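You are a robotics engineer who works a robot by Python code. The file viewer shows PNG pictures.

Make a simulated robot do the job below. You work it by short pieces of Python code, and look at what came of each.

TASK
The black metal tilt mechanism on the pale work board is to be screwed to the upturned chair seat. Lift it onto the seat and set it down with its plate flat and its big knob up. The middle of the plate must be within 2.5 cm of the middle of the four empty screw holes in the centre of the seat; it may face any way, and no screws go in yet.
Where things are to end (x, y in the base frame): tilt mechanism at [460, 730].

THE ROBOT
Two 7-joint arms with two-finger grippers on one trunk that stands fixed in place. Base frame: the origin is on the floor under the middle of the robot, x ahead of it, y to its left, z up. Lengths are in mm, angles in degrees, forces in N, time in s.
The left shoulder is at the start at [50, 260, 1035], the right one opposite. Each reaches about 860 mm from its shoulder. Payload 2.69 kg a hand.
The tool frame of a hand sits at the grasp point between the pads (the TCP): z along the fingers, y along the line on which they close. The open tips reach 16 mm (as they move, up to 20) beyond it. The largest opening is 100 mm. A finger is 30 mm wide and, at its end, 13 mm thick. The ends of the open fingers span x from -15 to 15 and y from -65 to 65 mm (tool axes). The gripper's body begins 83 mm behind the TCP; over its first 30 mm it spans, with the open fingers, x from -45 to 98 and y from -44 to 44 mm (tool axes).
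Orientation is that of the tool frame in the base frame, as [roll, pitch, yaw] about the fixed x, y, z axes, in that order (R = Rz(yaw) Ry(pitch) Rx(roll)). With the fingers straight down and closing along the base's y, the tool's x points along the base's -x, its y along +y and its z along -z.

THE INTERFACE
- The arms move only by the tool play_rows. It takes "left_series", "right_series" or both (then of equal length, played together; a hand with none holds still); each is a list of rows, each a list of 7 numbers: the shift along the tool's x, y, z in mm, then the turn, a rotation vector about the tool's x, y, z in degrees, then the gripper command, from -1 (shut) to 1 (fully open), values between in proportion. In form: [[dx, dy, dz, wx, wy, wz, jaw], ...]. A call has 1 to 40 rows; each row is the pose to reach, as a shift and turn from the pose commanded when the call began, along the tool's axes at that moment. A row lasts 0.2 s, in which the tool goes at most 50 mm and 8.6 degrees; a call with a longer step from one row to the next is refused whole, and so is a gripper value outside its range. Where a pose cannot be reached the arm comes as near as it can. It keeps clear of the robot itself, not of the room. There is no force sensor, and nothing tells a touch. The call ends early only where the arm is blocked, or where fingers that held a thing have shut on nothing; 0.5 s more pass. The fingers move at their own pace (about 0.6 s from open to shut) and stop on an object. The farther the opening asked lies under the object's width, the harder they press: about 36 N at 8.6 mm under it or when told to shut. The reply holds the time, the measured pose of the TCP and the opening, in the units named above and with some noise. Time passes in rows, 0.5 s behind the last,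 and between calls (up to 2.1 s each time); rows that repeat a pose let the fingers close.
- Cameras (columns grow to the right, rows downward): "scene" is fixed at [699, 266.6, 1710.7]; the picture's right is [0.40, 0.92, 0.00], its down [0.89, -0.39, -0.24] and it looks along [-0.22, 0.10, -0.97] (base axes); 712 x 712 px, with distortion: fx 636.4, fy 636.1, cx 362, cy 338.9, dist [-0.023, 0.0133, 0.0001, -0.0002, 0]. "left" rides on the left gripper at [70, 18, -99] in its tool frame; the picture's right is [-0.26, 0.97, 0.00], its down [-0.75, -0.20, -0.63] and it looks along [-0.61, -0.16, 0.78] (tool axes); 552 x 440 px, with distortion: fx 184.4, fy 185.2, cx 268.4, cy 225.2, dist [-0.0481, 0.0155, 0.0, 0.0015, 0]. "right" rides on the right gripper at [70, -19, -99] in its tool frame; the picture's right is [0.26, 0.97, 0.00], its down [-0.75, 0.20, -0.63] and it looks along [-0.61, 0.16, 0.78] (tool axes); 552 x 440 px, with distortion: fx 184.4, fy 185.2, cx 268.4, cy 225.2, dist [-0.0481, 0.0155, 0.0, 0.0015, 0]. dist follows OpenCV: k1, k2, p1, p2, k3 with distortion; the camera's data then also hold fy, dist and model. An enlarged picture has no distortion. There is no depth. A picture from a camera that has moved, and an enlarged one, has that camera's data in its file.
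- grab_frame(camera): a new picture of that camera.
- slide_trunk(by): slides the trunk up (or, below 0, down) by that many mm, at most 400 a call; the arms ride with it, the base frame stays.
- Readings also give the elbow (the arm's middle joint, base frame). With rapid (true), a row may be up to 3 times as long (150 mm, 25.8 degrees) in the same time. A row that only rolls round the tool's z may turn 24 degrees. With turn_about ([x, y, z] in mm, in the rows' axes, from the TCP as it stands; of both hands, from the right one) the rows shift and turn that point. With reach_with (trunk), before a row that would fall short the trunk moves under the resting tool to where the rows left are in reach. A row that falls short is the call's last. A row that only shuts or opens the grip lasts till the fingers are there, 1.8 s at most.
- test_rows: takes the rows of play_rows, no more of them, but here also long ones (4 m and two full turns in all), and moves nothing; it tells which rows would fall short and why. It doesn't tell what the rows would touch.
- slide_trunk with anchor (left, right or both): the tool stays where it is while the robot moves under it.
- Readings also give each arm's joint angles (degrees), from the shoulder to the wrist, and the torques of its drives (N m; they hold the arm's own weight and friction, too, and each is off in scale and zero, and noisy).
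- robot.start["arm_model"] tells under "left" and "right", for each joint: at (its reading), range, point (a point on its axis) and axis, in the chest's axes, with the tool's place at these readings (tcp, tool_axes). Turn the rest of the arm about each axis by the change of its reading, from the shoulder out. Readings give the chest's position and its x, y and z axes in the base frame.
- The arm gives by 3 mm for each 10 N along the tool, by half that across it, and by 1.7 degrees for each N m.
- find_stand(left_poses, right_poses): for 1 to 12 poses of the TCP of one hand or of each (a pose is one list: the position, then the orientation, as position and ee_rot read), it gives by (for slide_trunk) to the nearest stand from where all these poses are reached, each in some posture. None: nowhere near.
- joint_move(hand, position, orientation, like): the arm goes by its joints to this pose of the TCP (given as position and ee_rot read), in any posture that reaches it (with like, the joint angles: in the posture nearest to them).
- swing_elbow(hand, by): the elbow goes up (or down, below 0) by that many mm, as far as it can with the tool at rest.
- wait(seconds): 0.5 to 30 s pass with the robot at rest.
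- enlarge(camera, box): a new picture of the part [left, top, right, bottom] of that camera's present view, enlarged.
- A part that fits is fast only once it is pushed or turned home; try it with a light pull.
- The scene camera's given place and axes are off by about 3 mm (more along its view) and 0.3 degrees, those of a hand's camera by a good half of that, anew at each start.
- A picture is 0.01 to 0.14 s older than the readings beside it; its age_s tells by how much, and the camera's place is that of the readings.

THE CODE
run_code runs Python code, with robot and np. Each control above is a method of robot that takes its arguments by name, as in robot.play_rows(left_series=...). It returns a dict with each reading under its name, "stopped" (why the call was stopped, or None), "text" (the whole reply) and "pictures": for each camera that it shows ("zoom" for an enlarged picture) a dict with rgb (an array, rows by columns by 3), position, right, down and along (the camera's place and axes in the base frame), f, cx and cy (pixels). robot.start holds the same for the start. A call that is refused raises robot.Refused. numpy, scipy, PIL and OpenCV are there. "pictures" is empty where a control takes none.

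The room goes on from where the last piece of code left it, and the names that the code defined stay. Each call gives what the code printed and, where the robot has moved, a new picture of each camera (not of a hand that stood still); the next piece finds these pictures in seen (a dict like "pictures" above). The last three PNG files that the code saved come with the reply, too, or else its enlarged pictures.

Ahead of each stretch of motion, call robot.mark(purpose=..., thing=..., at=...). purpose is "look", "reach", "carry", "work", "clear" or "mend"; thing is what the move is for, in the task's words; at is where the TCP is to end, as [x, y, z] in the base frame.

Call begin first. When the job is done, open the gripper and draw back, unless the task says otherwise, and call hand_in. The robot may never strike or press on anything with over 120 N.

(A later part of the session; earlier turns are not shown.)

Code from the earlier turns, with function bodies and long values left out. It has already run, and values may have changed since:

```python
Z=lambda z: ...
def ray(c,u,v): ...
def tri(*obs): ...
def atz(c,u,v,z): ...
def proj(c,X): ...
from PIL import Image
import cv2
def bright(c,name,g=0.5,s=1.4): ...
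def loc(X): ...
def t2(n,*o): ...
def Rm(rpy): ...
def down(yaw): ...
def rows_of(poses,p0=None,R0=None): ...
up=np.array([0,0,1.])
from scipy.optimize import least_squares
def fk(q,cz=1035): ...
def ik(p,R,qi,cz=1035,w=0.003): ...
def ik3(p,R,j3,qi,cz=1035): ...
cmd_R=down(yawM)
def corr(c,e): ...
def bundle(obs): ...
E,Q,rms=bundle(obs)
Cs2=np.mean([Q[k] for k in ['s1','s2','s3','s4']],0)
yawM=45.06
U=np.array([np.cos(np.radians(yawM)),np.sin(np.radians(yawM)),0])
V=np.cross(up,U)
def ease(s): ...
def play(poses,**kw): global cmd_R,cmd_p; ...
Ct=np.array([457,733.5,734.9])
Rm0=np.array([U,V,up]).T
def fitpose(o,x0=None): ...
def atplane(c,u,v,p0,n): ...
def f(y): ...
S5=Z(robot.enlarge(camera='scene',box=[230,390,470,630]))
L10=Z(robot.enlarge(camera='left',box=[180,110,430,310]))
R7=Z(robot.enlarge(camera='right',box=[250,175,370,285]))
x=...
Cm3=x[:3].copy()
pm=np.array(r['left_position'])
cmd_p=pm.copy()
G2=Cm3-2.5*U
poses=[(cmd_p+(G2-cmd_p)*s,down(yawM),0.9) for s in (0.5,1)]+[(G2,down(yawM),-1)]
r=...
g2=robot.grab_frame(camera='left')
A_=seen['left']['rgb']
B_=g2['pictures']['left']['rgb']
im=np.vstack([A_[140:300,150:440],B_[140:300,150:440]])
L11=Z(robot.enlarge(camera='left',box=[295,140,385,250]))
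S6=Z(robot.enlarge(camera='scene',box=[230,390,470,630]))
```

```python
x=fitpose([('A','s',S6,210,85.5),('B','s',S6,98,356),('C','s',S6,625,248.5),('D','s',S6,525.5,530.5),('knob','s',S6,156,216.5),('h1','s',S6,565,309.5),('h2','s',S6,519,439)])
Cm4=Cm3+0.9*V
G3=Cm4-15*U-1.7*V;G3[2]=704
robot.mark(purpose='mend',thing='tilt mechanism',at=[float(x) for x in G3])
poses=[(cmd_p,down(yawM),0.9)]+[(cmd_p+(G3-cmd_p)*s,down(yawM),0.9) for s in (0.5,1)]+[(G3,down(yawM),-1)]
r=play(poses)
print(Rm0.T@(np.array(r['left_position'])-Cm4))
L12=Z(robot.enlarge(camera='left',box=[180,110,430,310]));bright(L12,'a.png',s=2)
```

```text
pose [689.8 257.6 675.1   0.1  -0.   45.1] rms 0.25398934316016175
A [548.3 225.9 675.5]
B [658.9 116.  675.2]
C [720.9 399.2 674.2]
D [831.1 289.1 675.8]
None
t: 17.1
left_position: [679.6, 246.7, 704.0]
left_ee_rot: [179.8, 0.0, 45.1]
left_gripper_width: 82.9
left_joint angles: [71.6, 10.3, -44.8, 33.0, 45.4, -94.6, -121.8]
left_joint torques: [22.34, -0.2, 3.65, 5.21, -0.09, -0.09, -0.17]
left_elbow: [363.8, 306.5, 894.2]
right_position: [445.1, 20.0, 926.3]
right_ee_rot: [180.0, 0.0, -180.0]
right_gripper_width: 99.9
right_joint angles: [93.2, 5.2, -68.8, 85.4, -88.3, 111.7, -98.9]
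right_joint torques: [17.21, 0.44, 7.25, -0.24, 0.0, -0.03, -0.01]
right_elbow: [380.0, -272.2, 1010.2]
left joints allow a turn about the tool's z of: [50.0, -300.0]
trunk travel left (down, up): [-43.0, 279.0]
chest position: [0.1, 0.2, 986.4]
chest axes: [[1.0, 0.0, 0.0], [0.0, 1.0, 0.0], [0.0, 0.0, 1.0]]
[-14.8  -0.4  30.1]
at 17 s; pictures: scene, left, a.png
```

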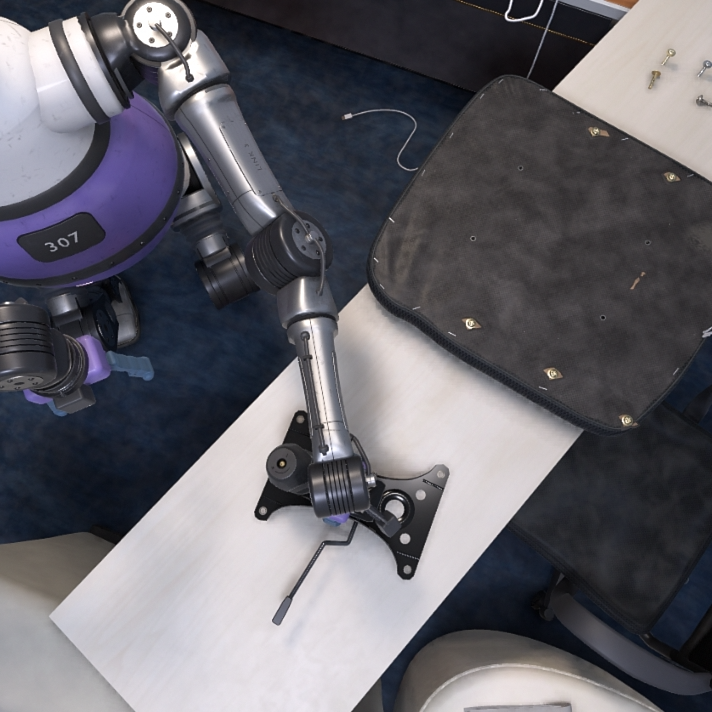

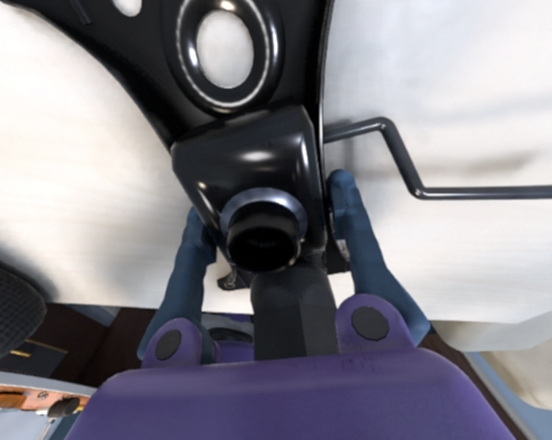

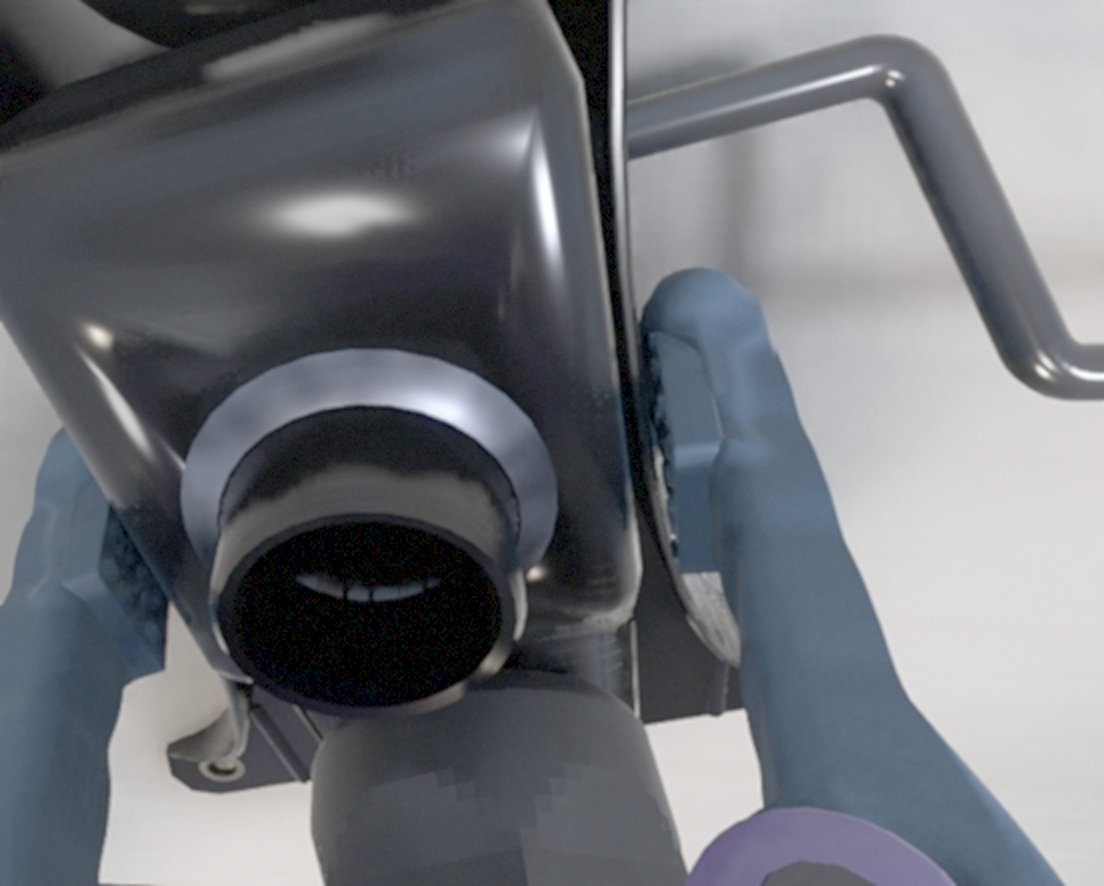

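```python
tau_g=np.array(r['left_joint torques']);pg=np.array(r['left_position'])
T=G3+(Ct-Cm4);T[2]=G3[2]+(734.9-671.5)
robot.mark(purpose='carry',thing='tilt mechanism',at=[float(x) for x in T])
poses=[(G3+up*h,down(yawM),-1) for h in (3,9,17,24,28)]
r=play(poses)
S7=Z(robot.enlarge(camera='scene',box=[230,390,470,630]))
L13=Z(robot.enlarge(camera='left',box=[180,110,430,310]))
R8=Z(robot.enlarge(camera='right',box=[250,185,370,295]))
bright(S7,'a.png',s=1);bright(L13,'b.png',s=2);bright(R8,'c.png',s=2)
```

```text
None
t: 19.2
left_position: [680.1, 245.0, 732.7]
left_ee_rot: [-179.9, 0.0, 45.0]
left_gripper_width: 81.2
left_joint angles: [73.4, 10.9, -44.4, 35.4, 45.6, -98.3, -120.8]
left_joint torques: [32.9, -0.68, 6.16, 8.81, 0.04, -0.12, -0.14]
left_elbow: [366.7, 308.6, 904.6]
right_position: [445.6, 19.7, 925.2]
right_ee_rot: [180.0, -0.1, -180.0]
right_gripper_width: 99.9
right_joint angles: [93.3, 5.2, -68.8, 85.4, -88.3, 111.7, -98.9]
right_joint torques: [16.93, 0.65, 7.3, -0.16, -0.02, -0.04, -0.02]
right_elbow: [380.0, -272.2, 1010.2]
left joints allow a turn about the tool's z of: [50.0, -310.0]
trunk travel left (down, up): [-43.0, 279.0]
chest position: [0.7, 0.7, 986.6]
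chest axes: [[1.0, 0.0, -0.0017], [0.0, 1.0, -0.0006], [0.0017, 0.0006, 1.0]]
at 19 s; pictures: scene, left, a.png, b.png, c.png
```

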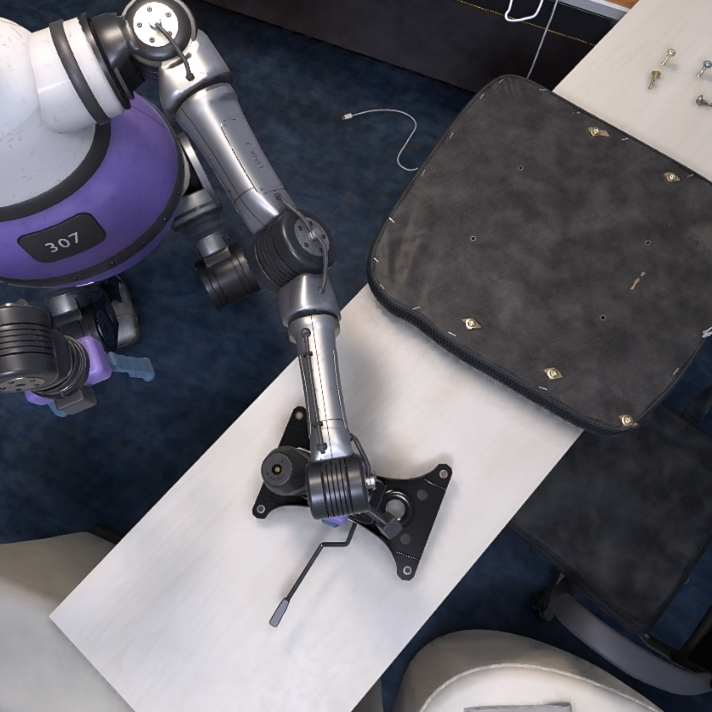

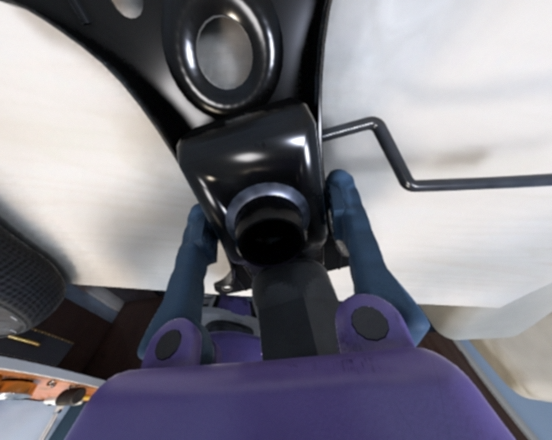

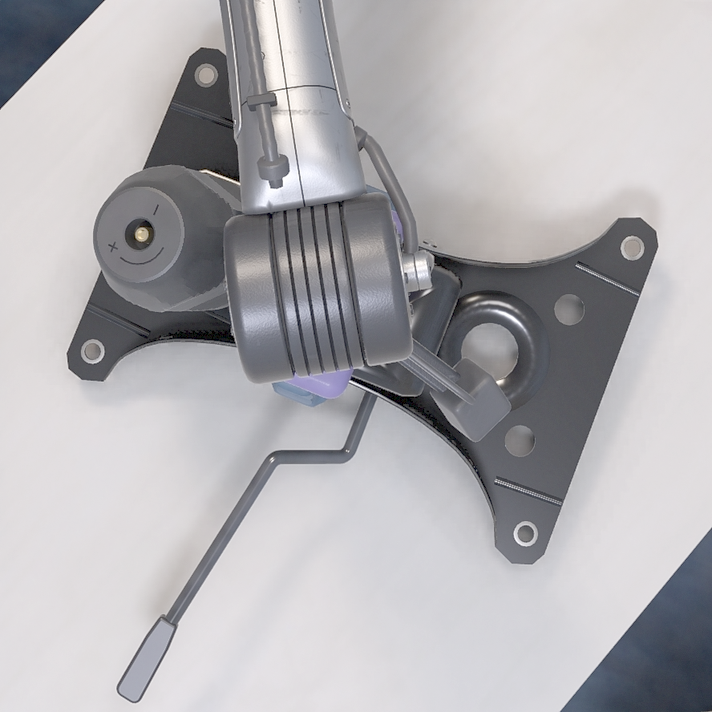

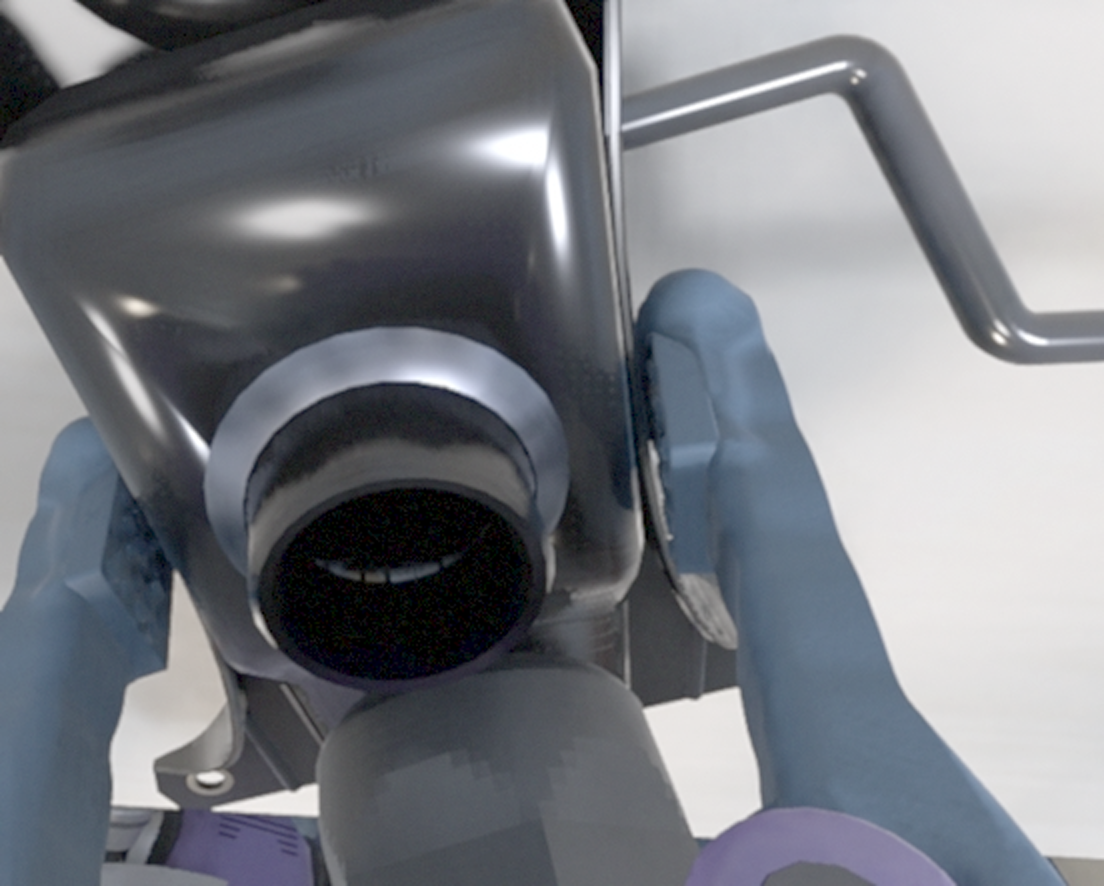

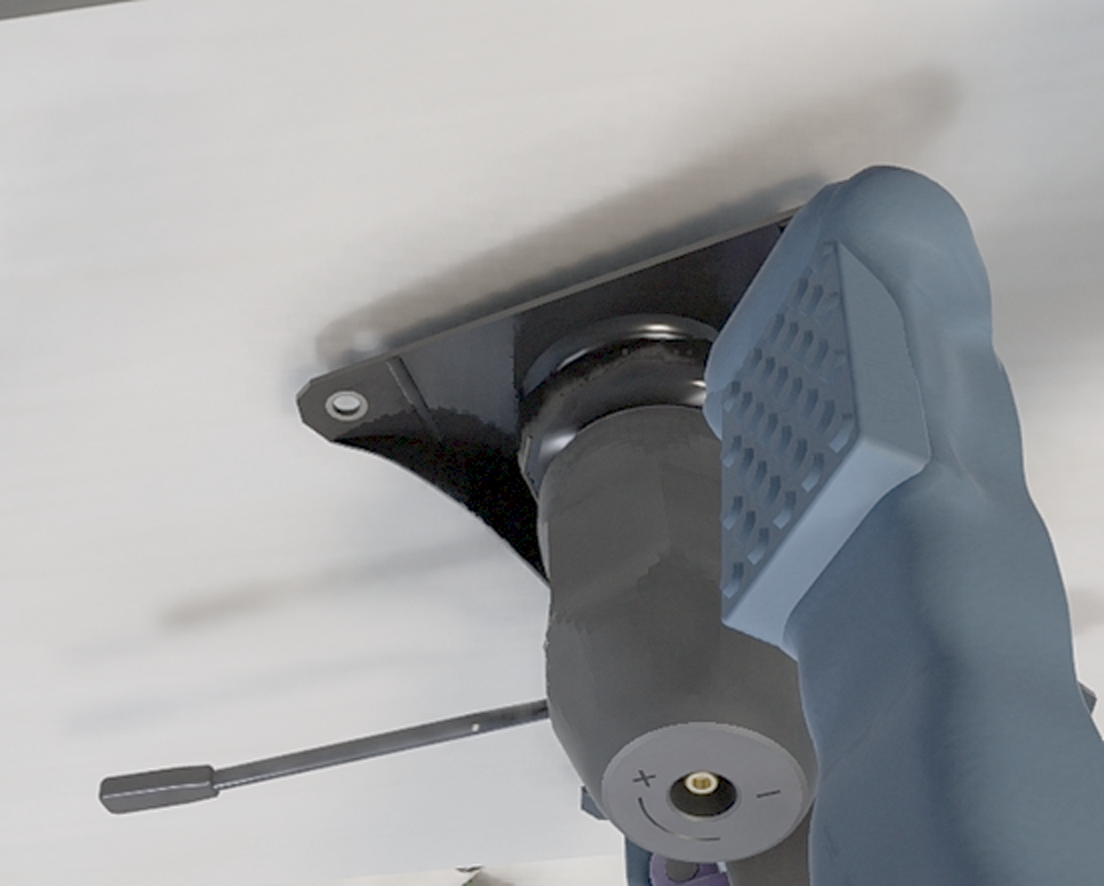

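```python
x=fitpose([('A','s',S7,206,74.5),('B','s',S7,92.5,350.5),('C','s',S7,632,247),('D','s',S7,525.5,533),('knob','s',S7,142.5,234),('h1','s',S7,569.5,309.5),('h2','s',S7,520,441),('B','r',R8,346/2,405/2),('knob','r',R8,701/2,782/2),('sock','l',L13,395/2,583/2),('A','l',L13,210/2,779/2)])
print('tcp in mech',Rm(x[3:]).T@(np.array(r['left_position'])-x[:3]))
q=np.array(r['left_joint angles']);a,b,J=fk(q,986);dt=np.array(r['left_joint torques'])-np.array([22.3,-0.5,3.5,5.2,-0.11,-0.05,-0.2])
print(least_squares(f,[1.6,0,0]).x)
L14=Z(robot.enlarge(camera='left',box=[180,110,430,310]));bright(L14,'a.png',s=2)
print(np.abs(L14['rgb'].astype(float)-L13['rgb']).mean())
```

```text
pose [688.5 257.8 698.    4.9   0.1  44.6] rms 0.9223403307336353
A [546.9 227.3 705.1]
B [656.1 116.8 691.7]
C [721.1 399.  703.4]
D [830.  288.2 692. ]
tcp in mech [-15.   -0.3  34.8]
[  1.7 -10.8  -0.9]
5.029361729970229
at 19 s; pictures: a.png
```

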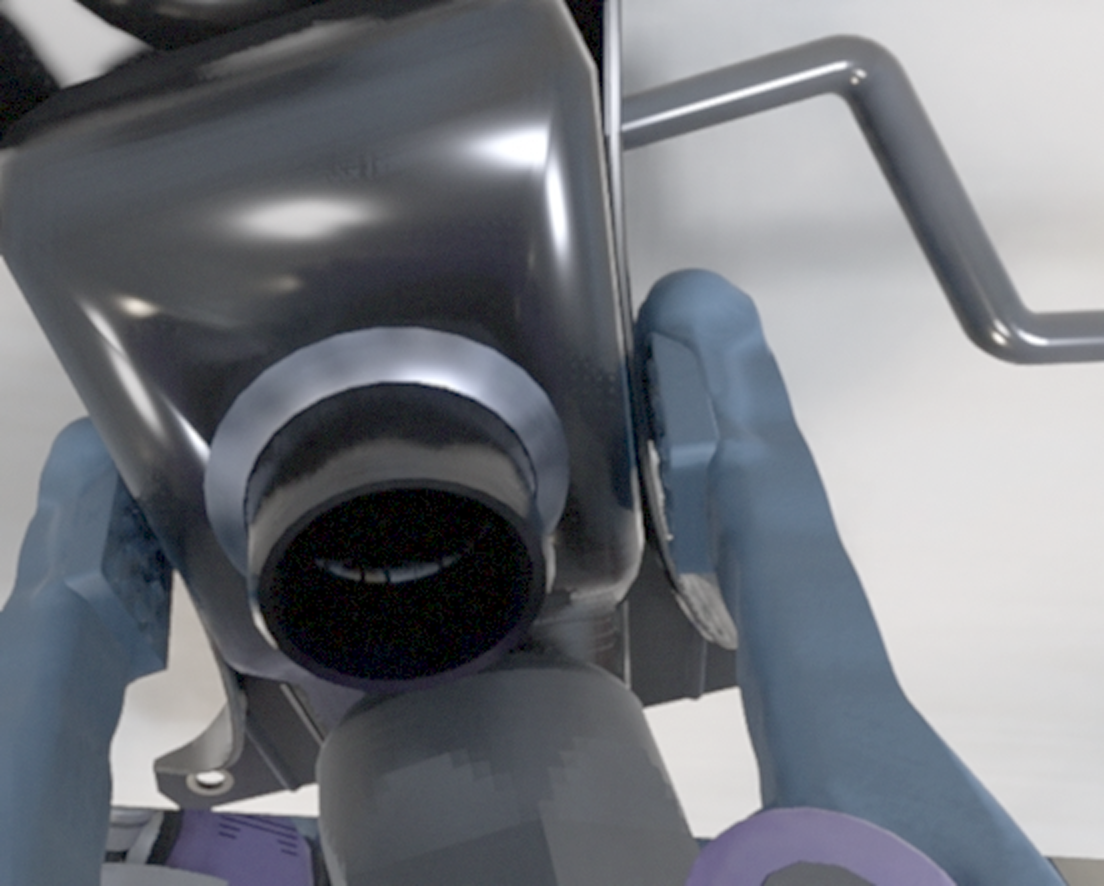

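```python
off=np.array([-15,-0.3,34.8])
T=np.array([Ct[0],Ct[1],737.4])+Rm0@off;print(T)
robot.mark(purpose='carry',thing='tilt mechanism',at=[float(v) for v in T])
p0=cmd_p.copy();n=24;poses=[];zt=812
for i in range(1,n+1):
    s=ease(np.clip((i-1)/(n-1),0,1))
    p=p0+(T-p0)*s
    p[2]=p0[2]+(zt-p0[2])*ease(min(i/9,1))+(T[2]+20-zt)*ease(np.clip((i-17)/7,0,1))
    poses.append((p,Rm([180-4.9*s,0,yawM]),-1))
r=play(poses)
S8=Z(robot.enlarge(camera='scene',box=[420,100,712,392]))
L15=Z(robot.enlarge(camera='left',box=[180,110,430,310]))
bright(S8,'a.png',s=1);bright(L15,'b.png',s=2)
```

```text
[446.6 722.7 772.2]
None
t: 25.0
left_position: [446.8, 723.3, 793.0]
left_ee_rot: [175.1, 0.2, 45.3]
left_gripper_width: 81.2
left_joint angles: [63.5, 70.2, -40.5, 47.4, 71.5, -100.2, -162.7]
left_joint torques: [17.73, 11.11, 9.78, 5.2, 0.39, -0.13, -0.15]
left_elbow: [168.3, 564.2, 946.1]
right_position: [445.7, 20.4, 925.2]
right_ee_rot: [-179.9, -0.1, -180.0]
right_gripper_width: 99.9
right_joint angles: [93.4, 5.1, -68.7, 85.3, -88.2, 111.8, -98.9]
right_joint torques: [17.12, 0.3, 7.3, -0.26, 0.0, -0.02, -0.03]
right_elbow: [380.0, -272.2, 1010.2]
left joints allow a turn about the tool's z of: [10.0, -340.0]
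trunk travel left (down, up): [-43.0, 279.0]
chest position: [1.0, 0.3, 985.4]
chest axes: [[1.0, 0.0, -0.0012], [0.0, 1.0, -0.0018], [0.0012, 0.0018, 1.0]]
at 25 s; pictures: scene, left, a.png, b.png
```

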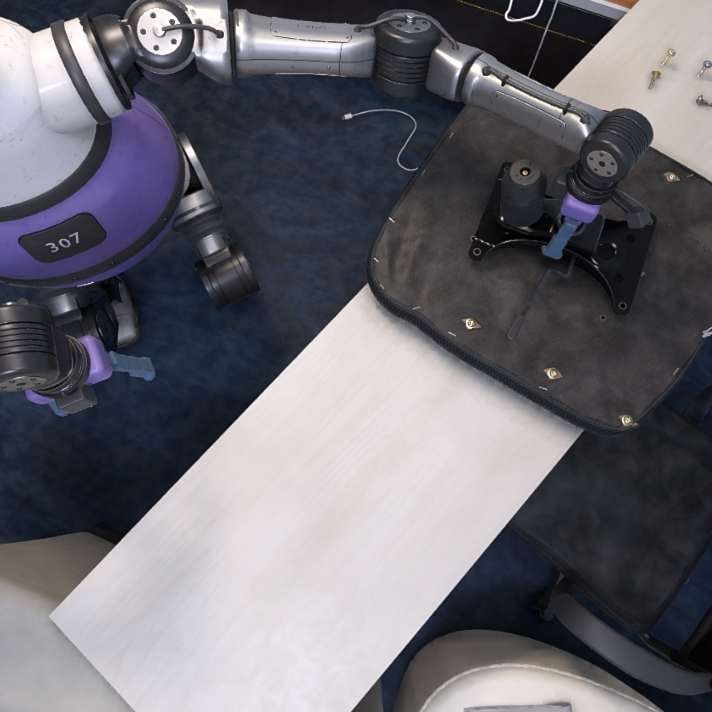

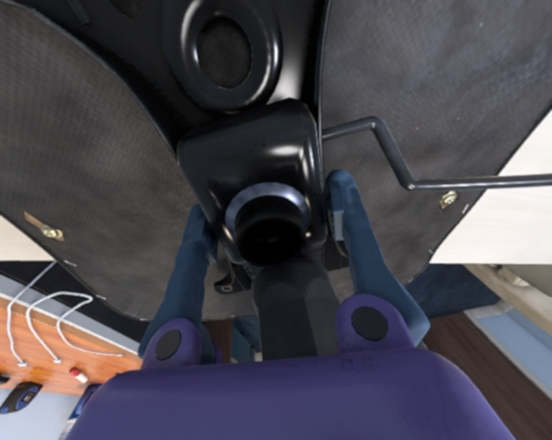

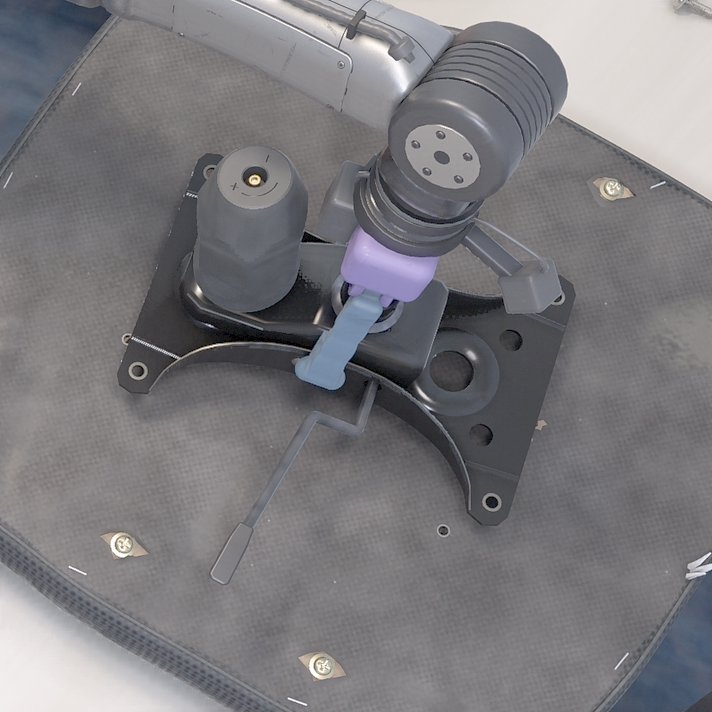

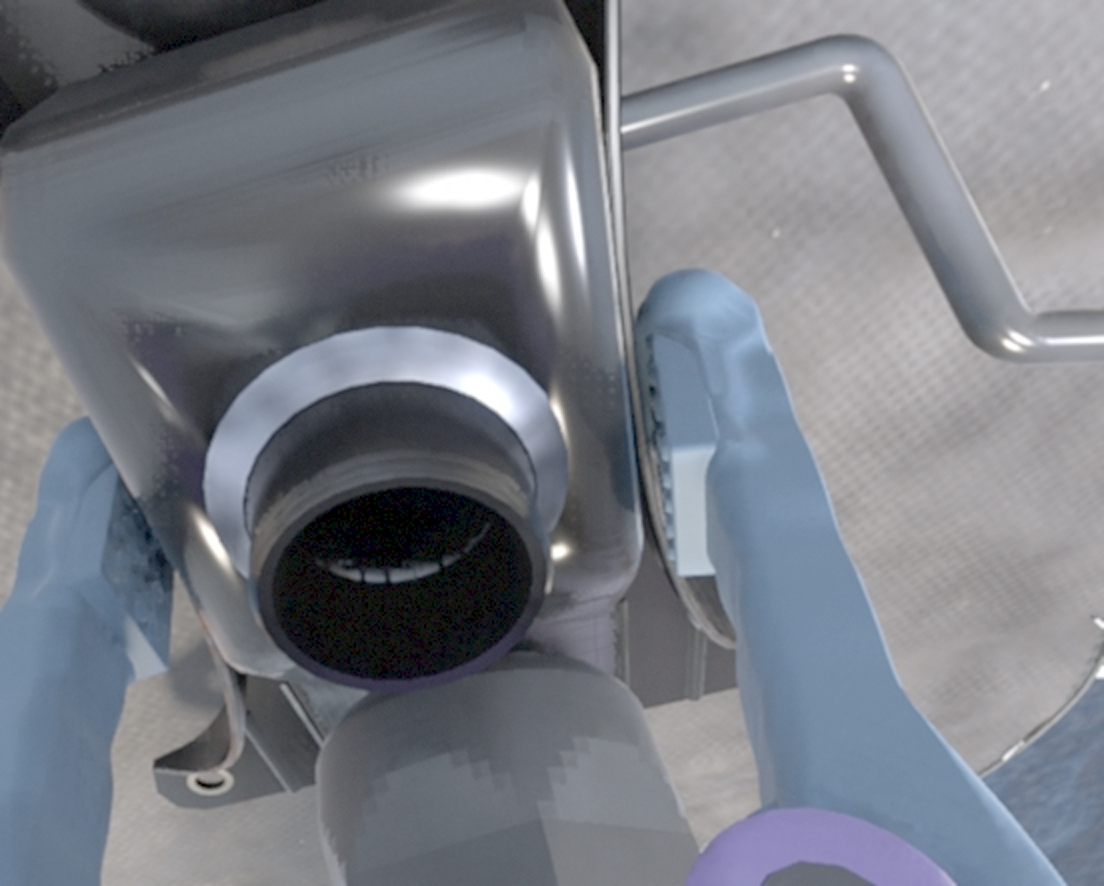

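```python
x=fitpose([('A','s',S8,211,172),('B','s',S8,138,371),('C','s',S8,556,297),('D','s',S8,492,502),('knob','s',S8,255,180),('h1','s',S8,511,340),('h2','s',S8,481,435),('sock','l',L15,395/2,583/2),('A','l',L15,210/2,779/2)],np.r_[Ct,0,0,45])
print(x[:3]-Cs2)
if np.linalg.norm((x[:3]-Cs2)[:2])<8 and 17<x[2]-Cs2[2]<29:
    Rl=cmd_R.copy()
    r=play([(T+up*h,Rl,-1) for h in (16,9,3,-1,-3)])
```

```text
pose [457.1 733.6 759.2  -0.1   0.6  44.9] rms 1.1687649741940267
A [315.5 702.5 760.4]
B [425.6 592.2 760.7]
C [488.8 875.  756.7]
D [598.6 764.5 758.9]
[ 1.3 -2.6 24.3]
None
t: 26.3
left_position: [446.3, 722.3, 773.1]
left_ee_rot: [175.1, 0.1, 45.3]
left_gripper_width: 81.2
left_joint angles: [60.1, 70.3, -40.2, 47.6, 73.0, -97.4, -162.6]
left_joint torques: [16.11, 10.94, 8.27, 3.99, 0.17, -0.16, -0.15]
left_elbow: [162.4, 564.8, 938.3]
right_position: [445.5, 19.9, 925.4]
right_ee_rot: [-179.9, 0.0, -180.0]
right_gripper_width: 99.9
right_joint angles: [93.4, 5.2, -68.7, 85.4, -88.3, 111.8, -98.9]
right_joint torques: [16.95, 0.89, 7.06, -0.15, -0.04, -0.04, -0.02]
right_elbow: [380.0, -272.2, 1010.2]
left joints allow a turn about the tool's z of: [10.0, -340.0]
trunk travel left (down, up): [-43.0, 279.0]
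chest position: [1.9, 0.5, 984.6]
chest axes: [[1.0, 0.0, -0.0008], [0.0, 1.0, -0.0011], [0.0008, 0.0011, 1.0]]
at 26 s; pictures: scene, left
```

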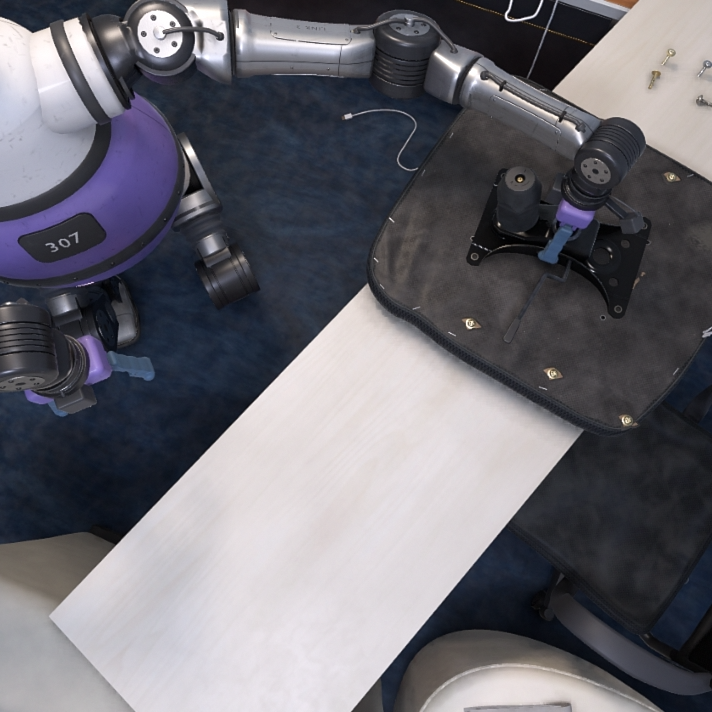

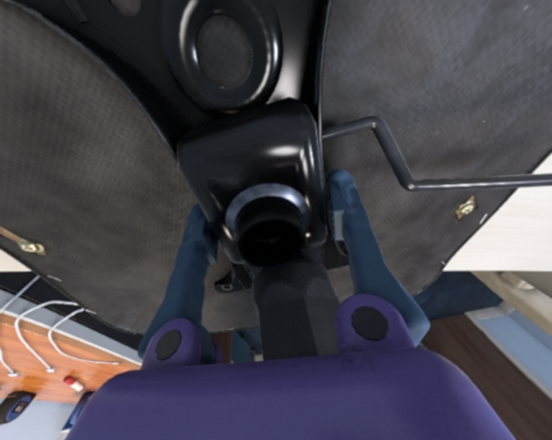

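```python
W=T+up*160+V*8
robot.mark(purpose='clear',thing='tilt mechanism',at=[float(v) for v in W])
p0=cmd_p.copy();n=7
poses=[(p0,Rl,1)]+[(p0+(W-p0)*ease(i/n),Rm([175.1+4.9*ease(i/n),0,yawM]),1) for i in range(1,n+1)]
r=play(poses)
S9=Z(robot.enlarge(camera='scene',box=[420,100,712,392]))
L16=Z(robot.enlarge(camera='left',box=[130,0,430,265]))
bright(S9,'a.png',s=1);bright(L16,'b.png',s=2)
```

```text
None
t: 29.3
left_position: [441.1, 727.8, 932.2]
left_ee_rot: [180.0, -0.1, 45.2]
left_gripper_width: 99.6
left_joint angles: [96.2, 64.7, -56.7, 37.4, 58.8, -114.7, -168.3]
left_joint torques: [12.97, -2.87, 3.8, 3.65, -0.19, -0.06, -0.17]
left_elbow: [205.9, 550.9, 1012.4]
right_position: [445.2, 20.7, 926.1]
right_ee_rot: [180.0, 0.0, -180.0]
right_gripper_width: 99.9
right_joint angles: [93.4, 5.2, -68.8, 85.4, -88.2, 111.7, -98.9]
right_joint torques: [17.13, 0.22, 7.17, -0.16, 0.0, -0.02, -0.01]
right_elbow: [380.0, -272.2, 1010.2]
left joints allow a turn about the tool's z of: [0.0, -340.0]
trunk travel left (down, up): [-43.0, 279.0]
chest position: [0.3, 0.0, 984.7]
chest axes: [[1.0, 0.0, 0.0], [0.0, 1.0, 0.0], [0.0, 0.0, 1.0]]
at 29 s; pictures: scene, left, a.png, b.png
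```

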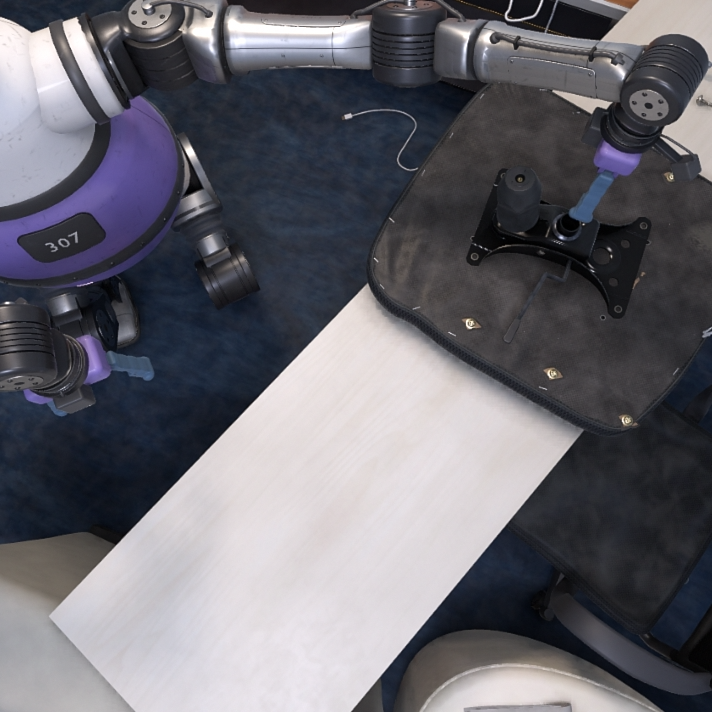

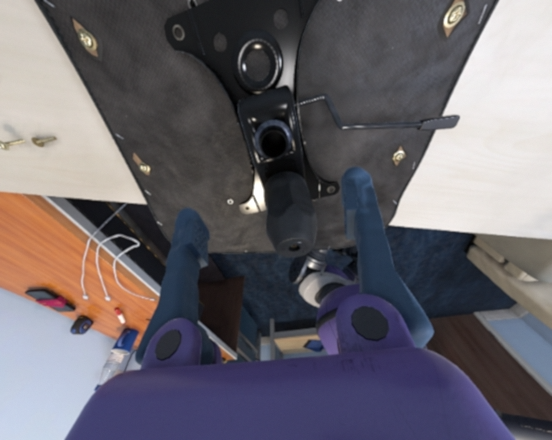

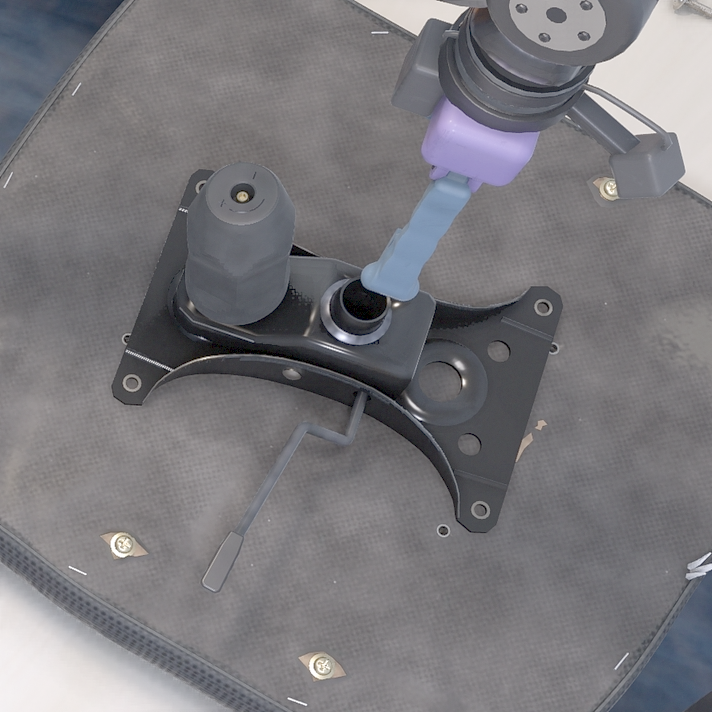

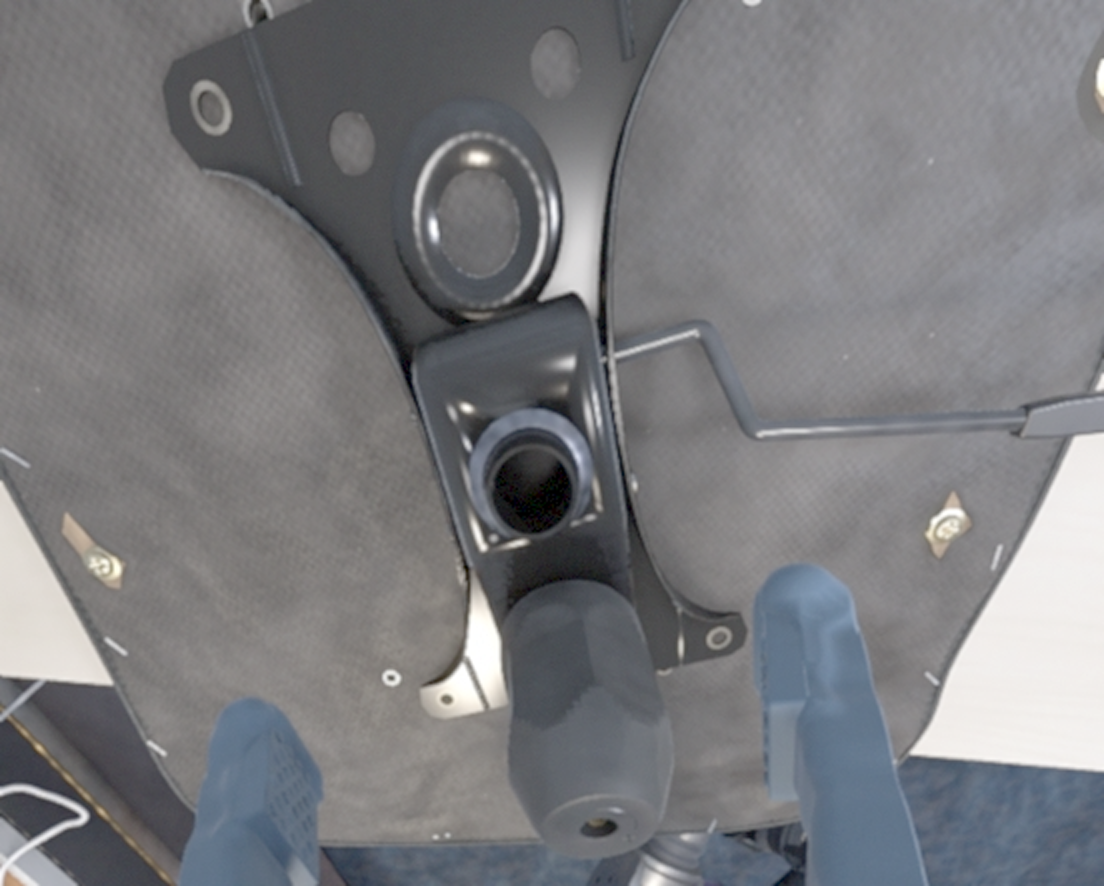

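```python
x=fitpose([('A','s',S9,203,188),('B','s',S9,132,383),('C','s',S9,543.5,307),('D','s',S9,480.5,510),('knob','s',S9,242.5,197),('h1','s',S9,499,350.5),('h2','s',S9,469.5,444),('A','l',L16,446/2,699/2),('B','l',L16,718.5/2,637/2),('C','l',L16,211/2,108/2),('h1','l',L16,352/2,143/2),('h2','l',L16,555/2,63/2),('sock','l',L16,532/2,488/2)],np.r_[Ct,0,0,45])
print('from holes middle',x[:3]-Cs2,'from given',x[:2]-[460,730])
print('seat hole now/then',atz(corr(L16,E['l']),391.5/2,678/2,734.5),Q['s1'])
```

```text
pose [457.6 732.8 739.8   0.4  -0.1  45. ] rms 0.6230613943008253
A [316.  701.4 740.4]
B [426.4 591.3 739.3]
C [489.  874.3 739.3]
D [598.9 764.  740.1]
from holes middle [ 1.7 -3.4  4.9] from given [-2.4  2.8]
seat hole now/then [309.7 734.  734.5] [310.3 736.3 734.4]
at 29 s; pictures: none, as the robot has not moved
```

Request:
hand_in()

```text
Handed in.
```

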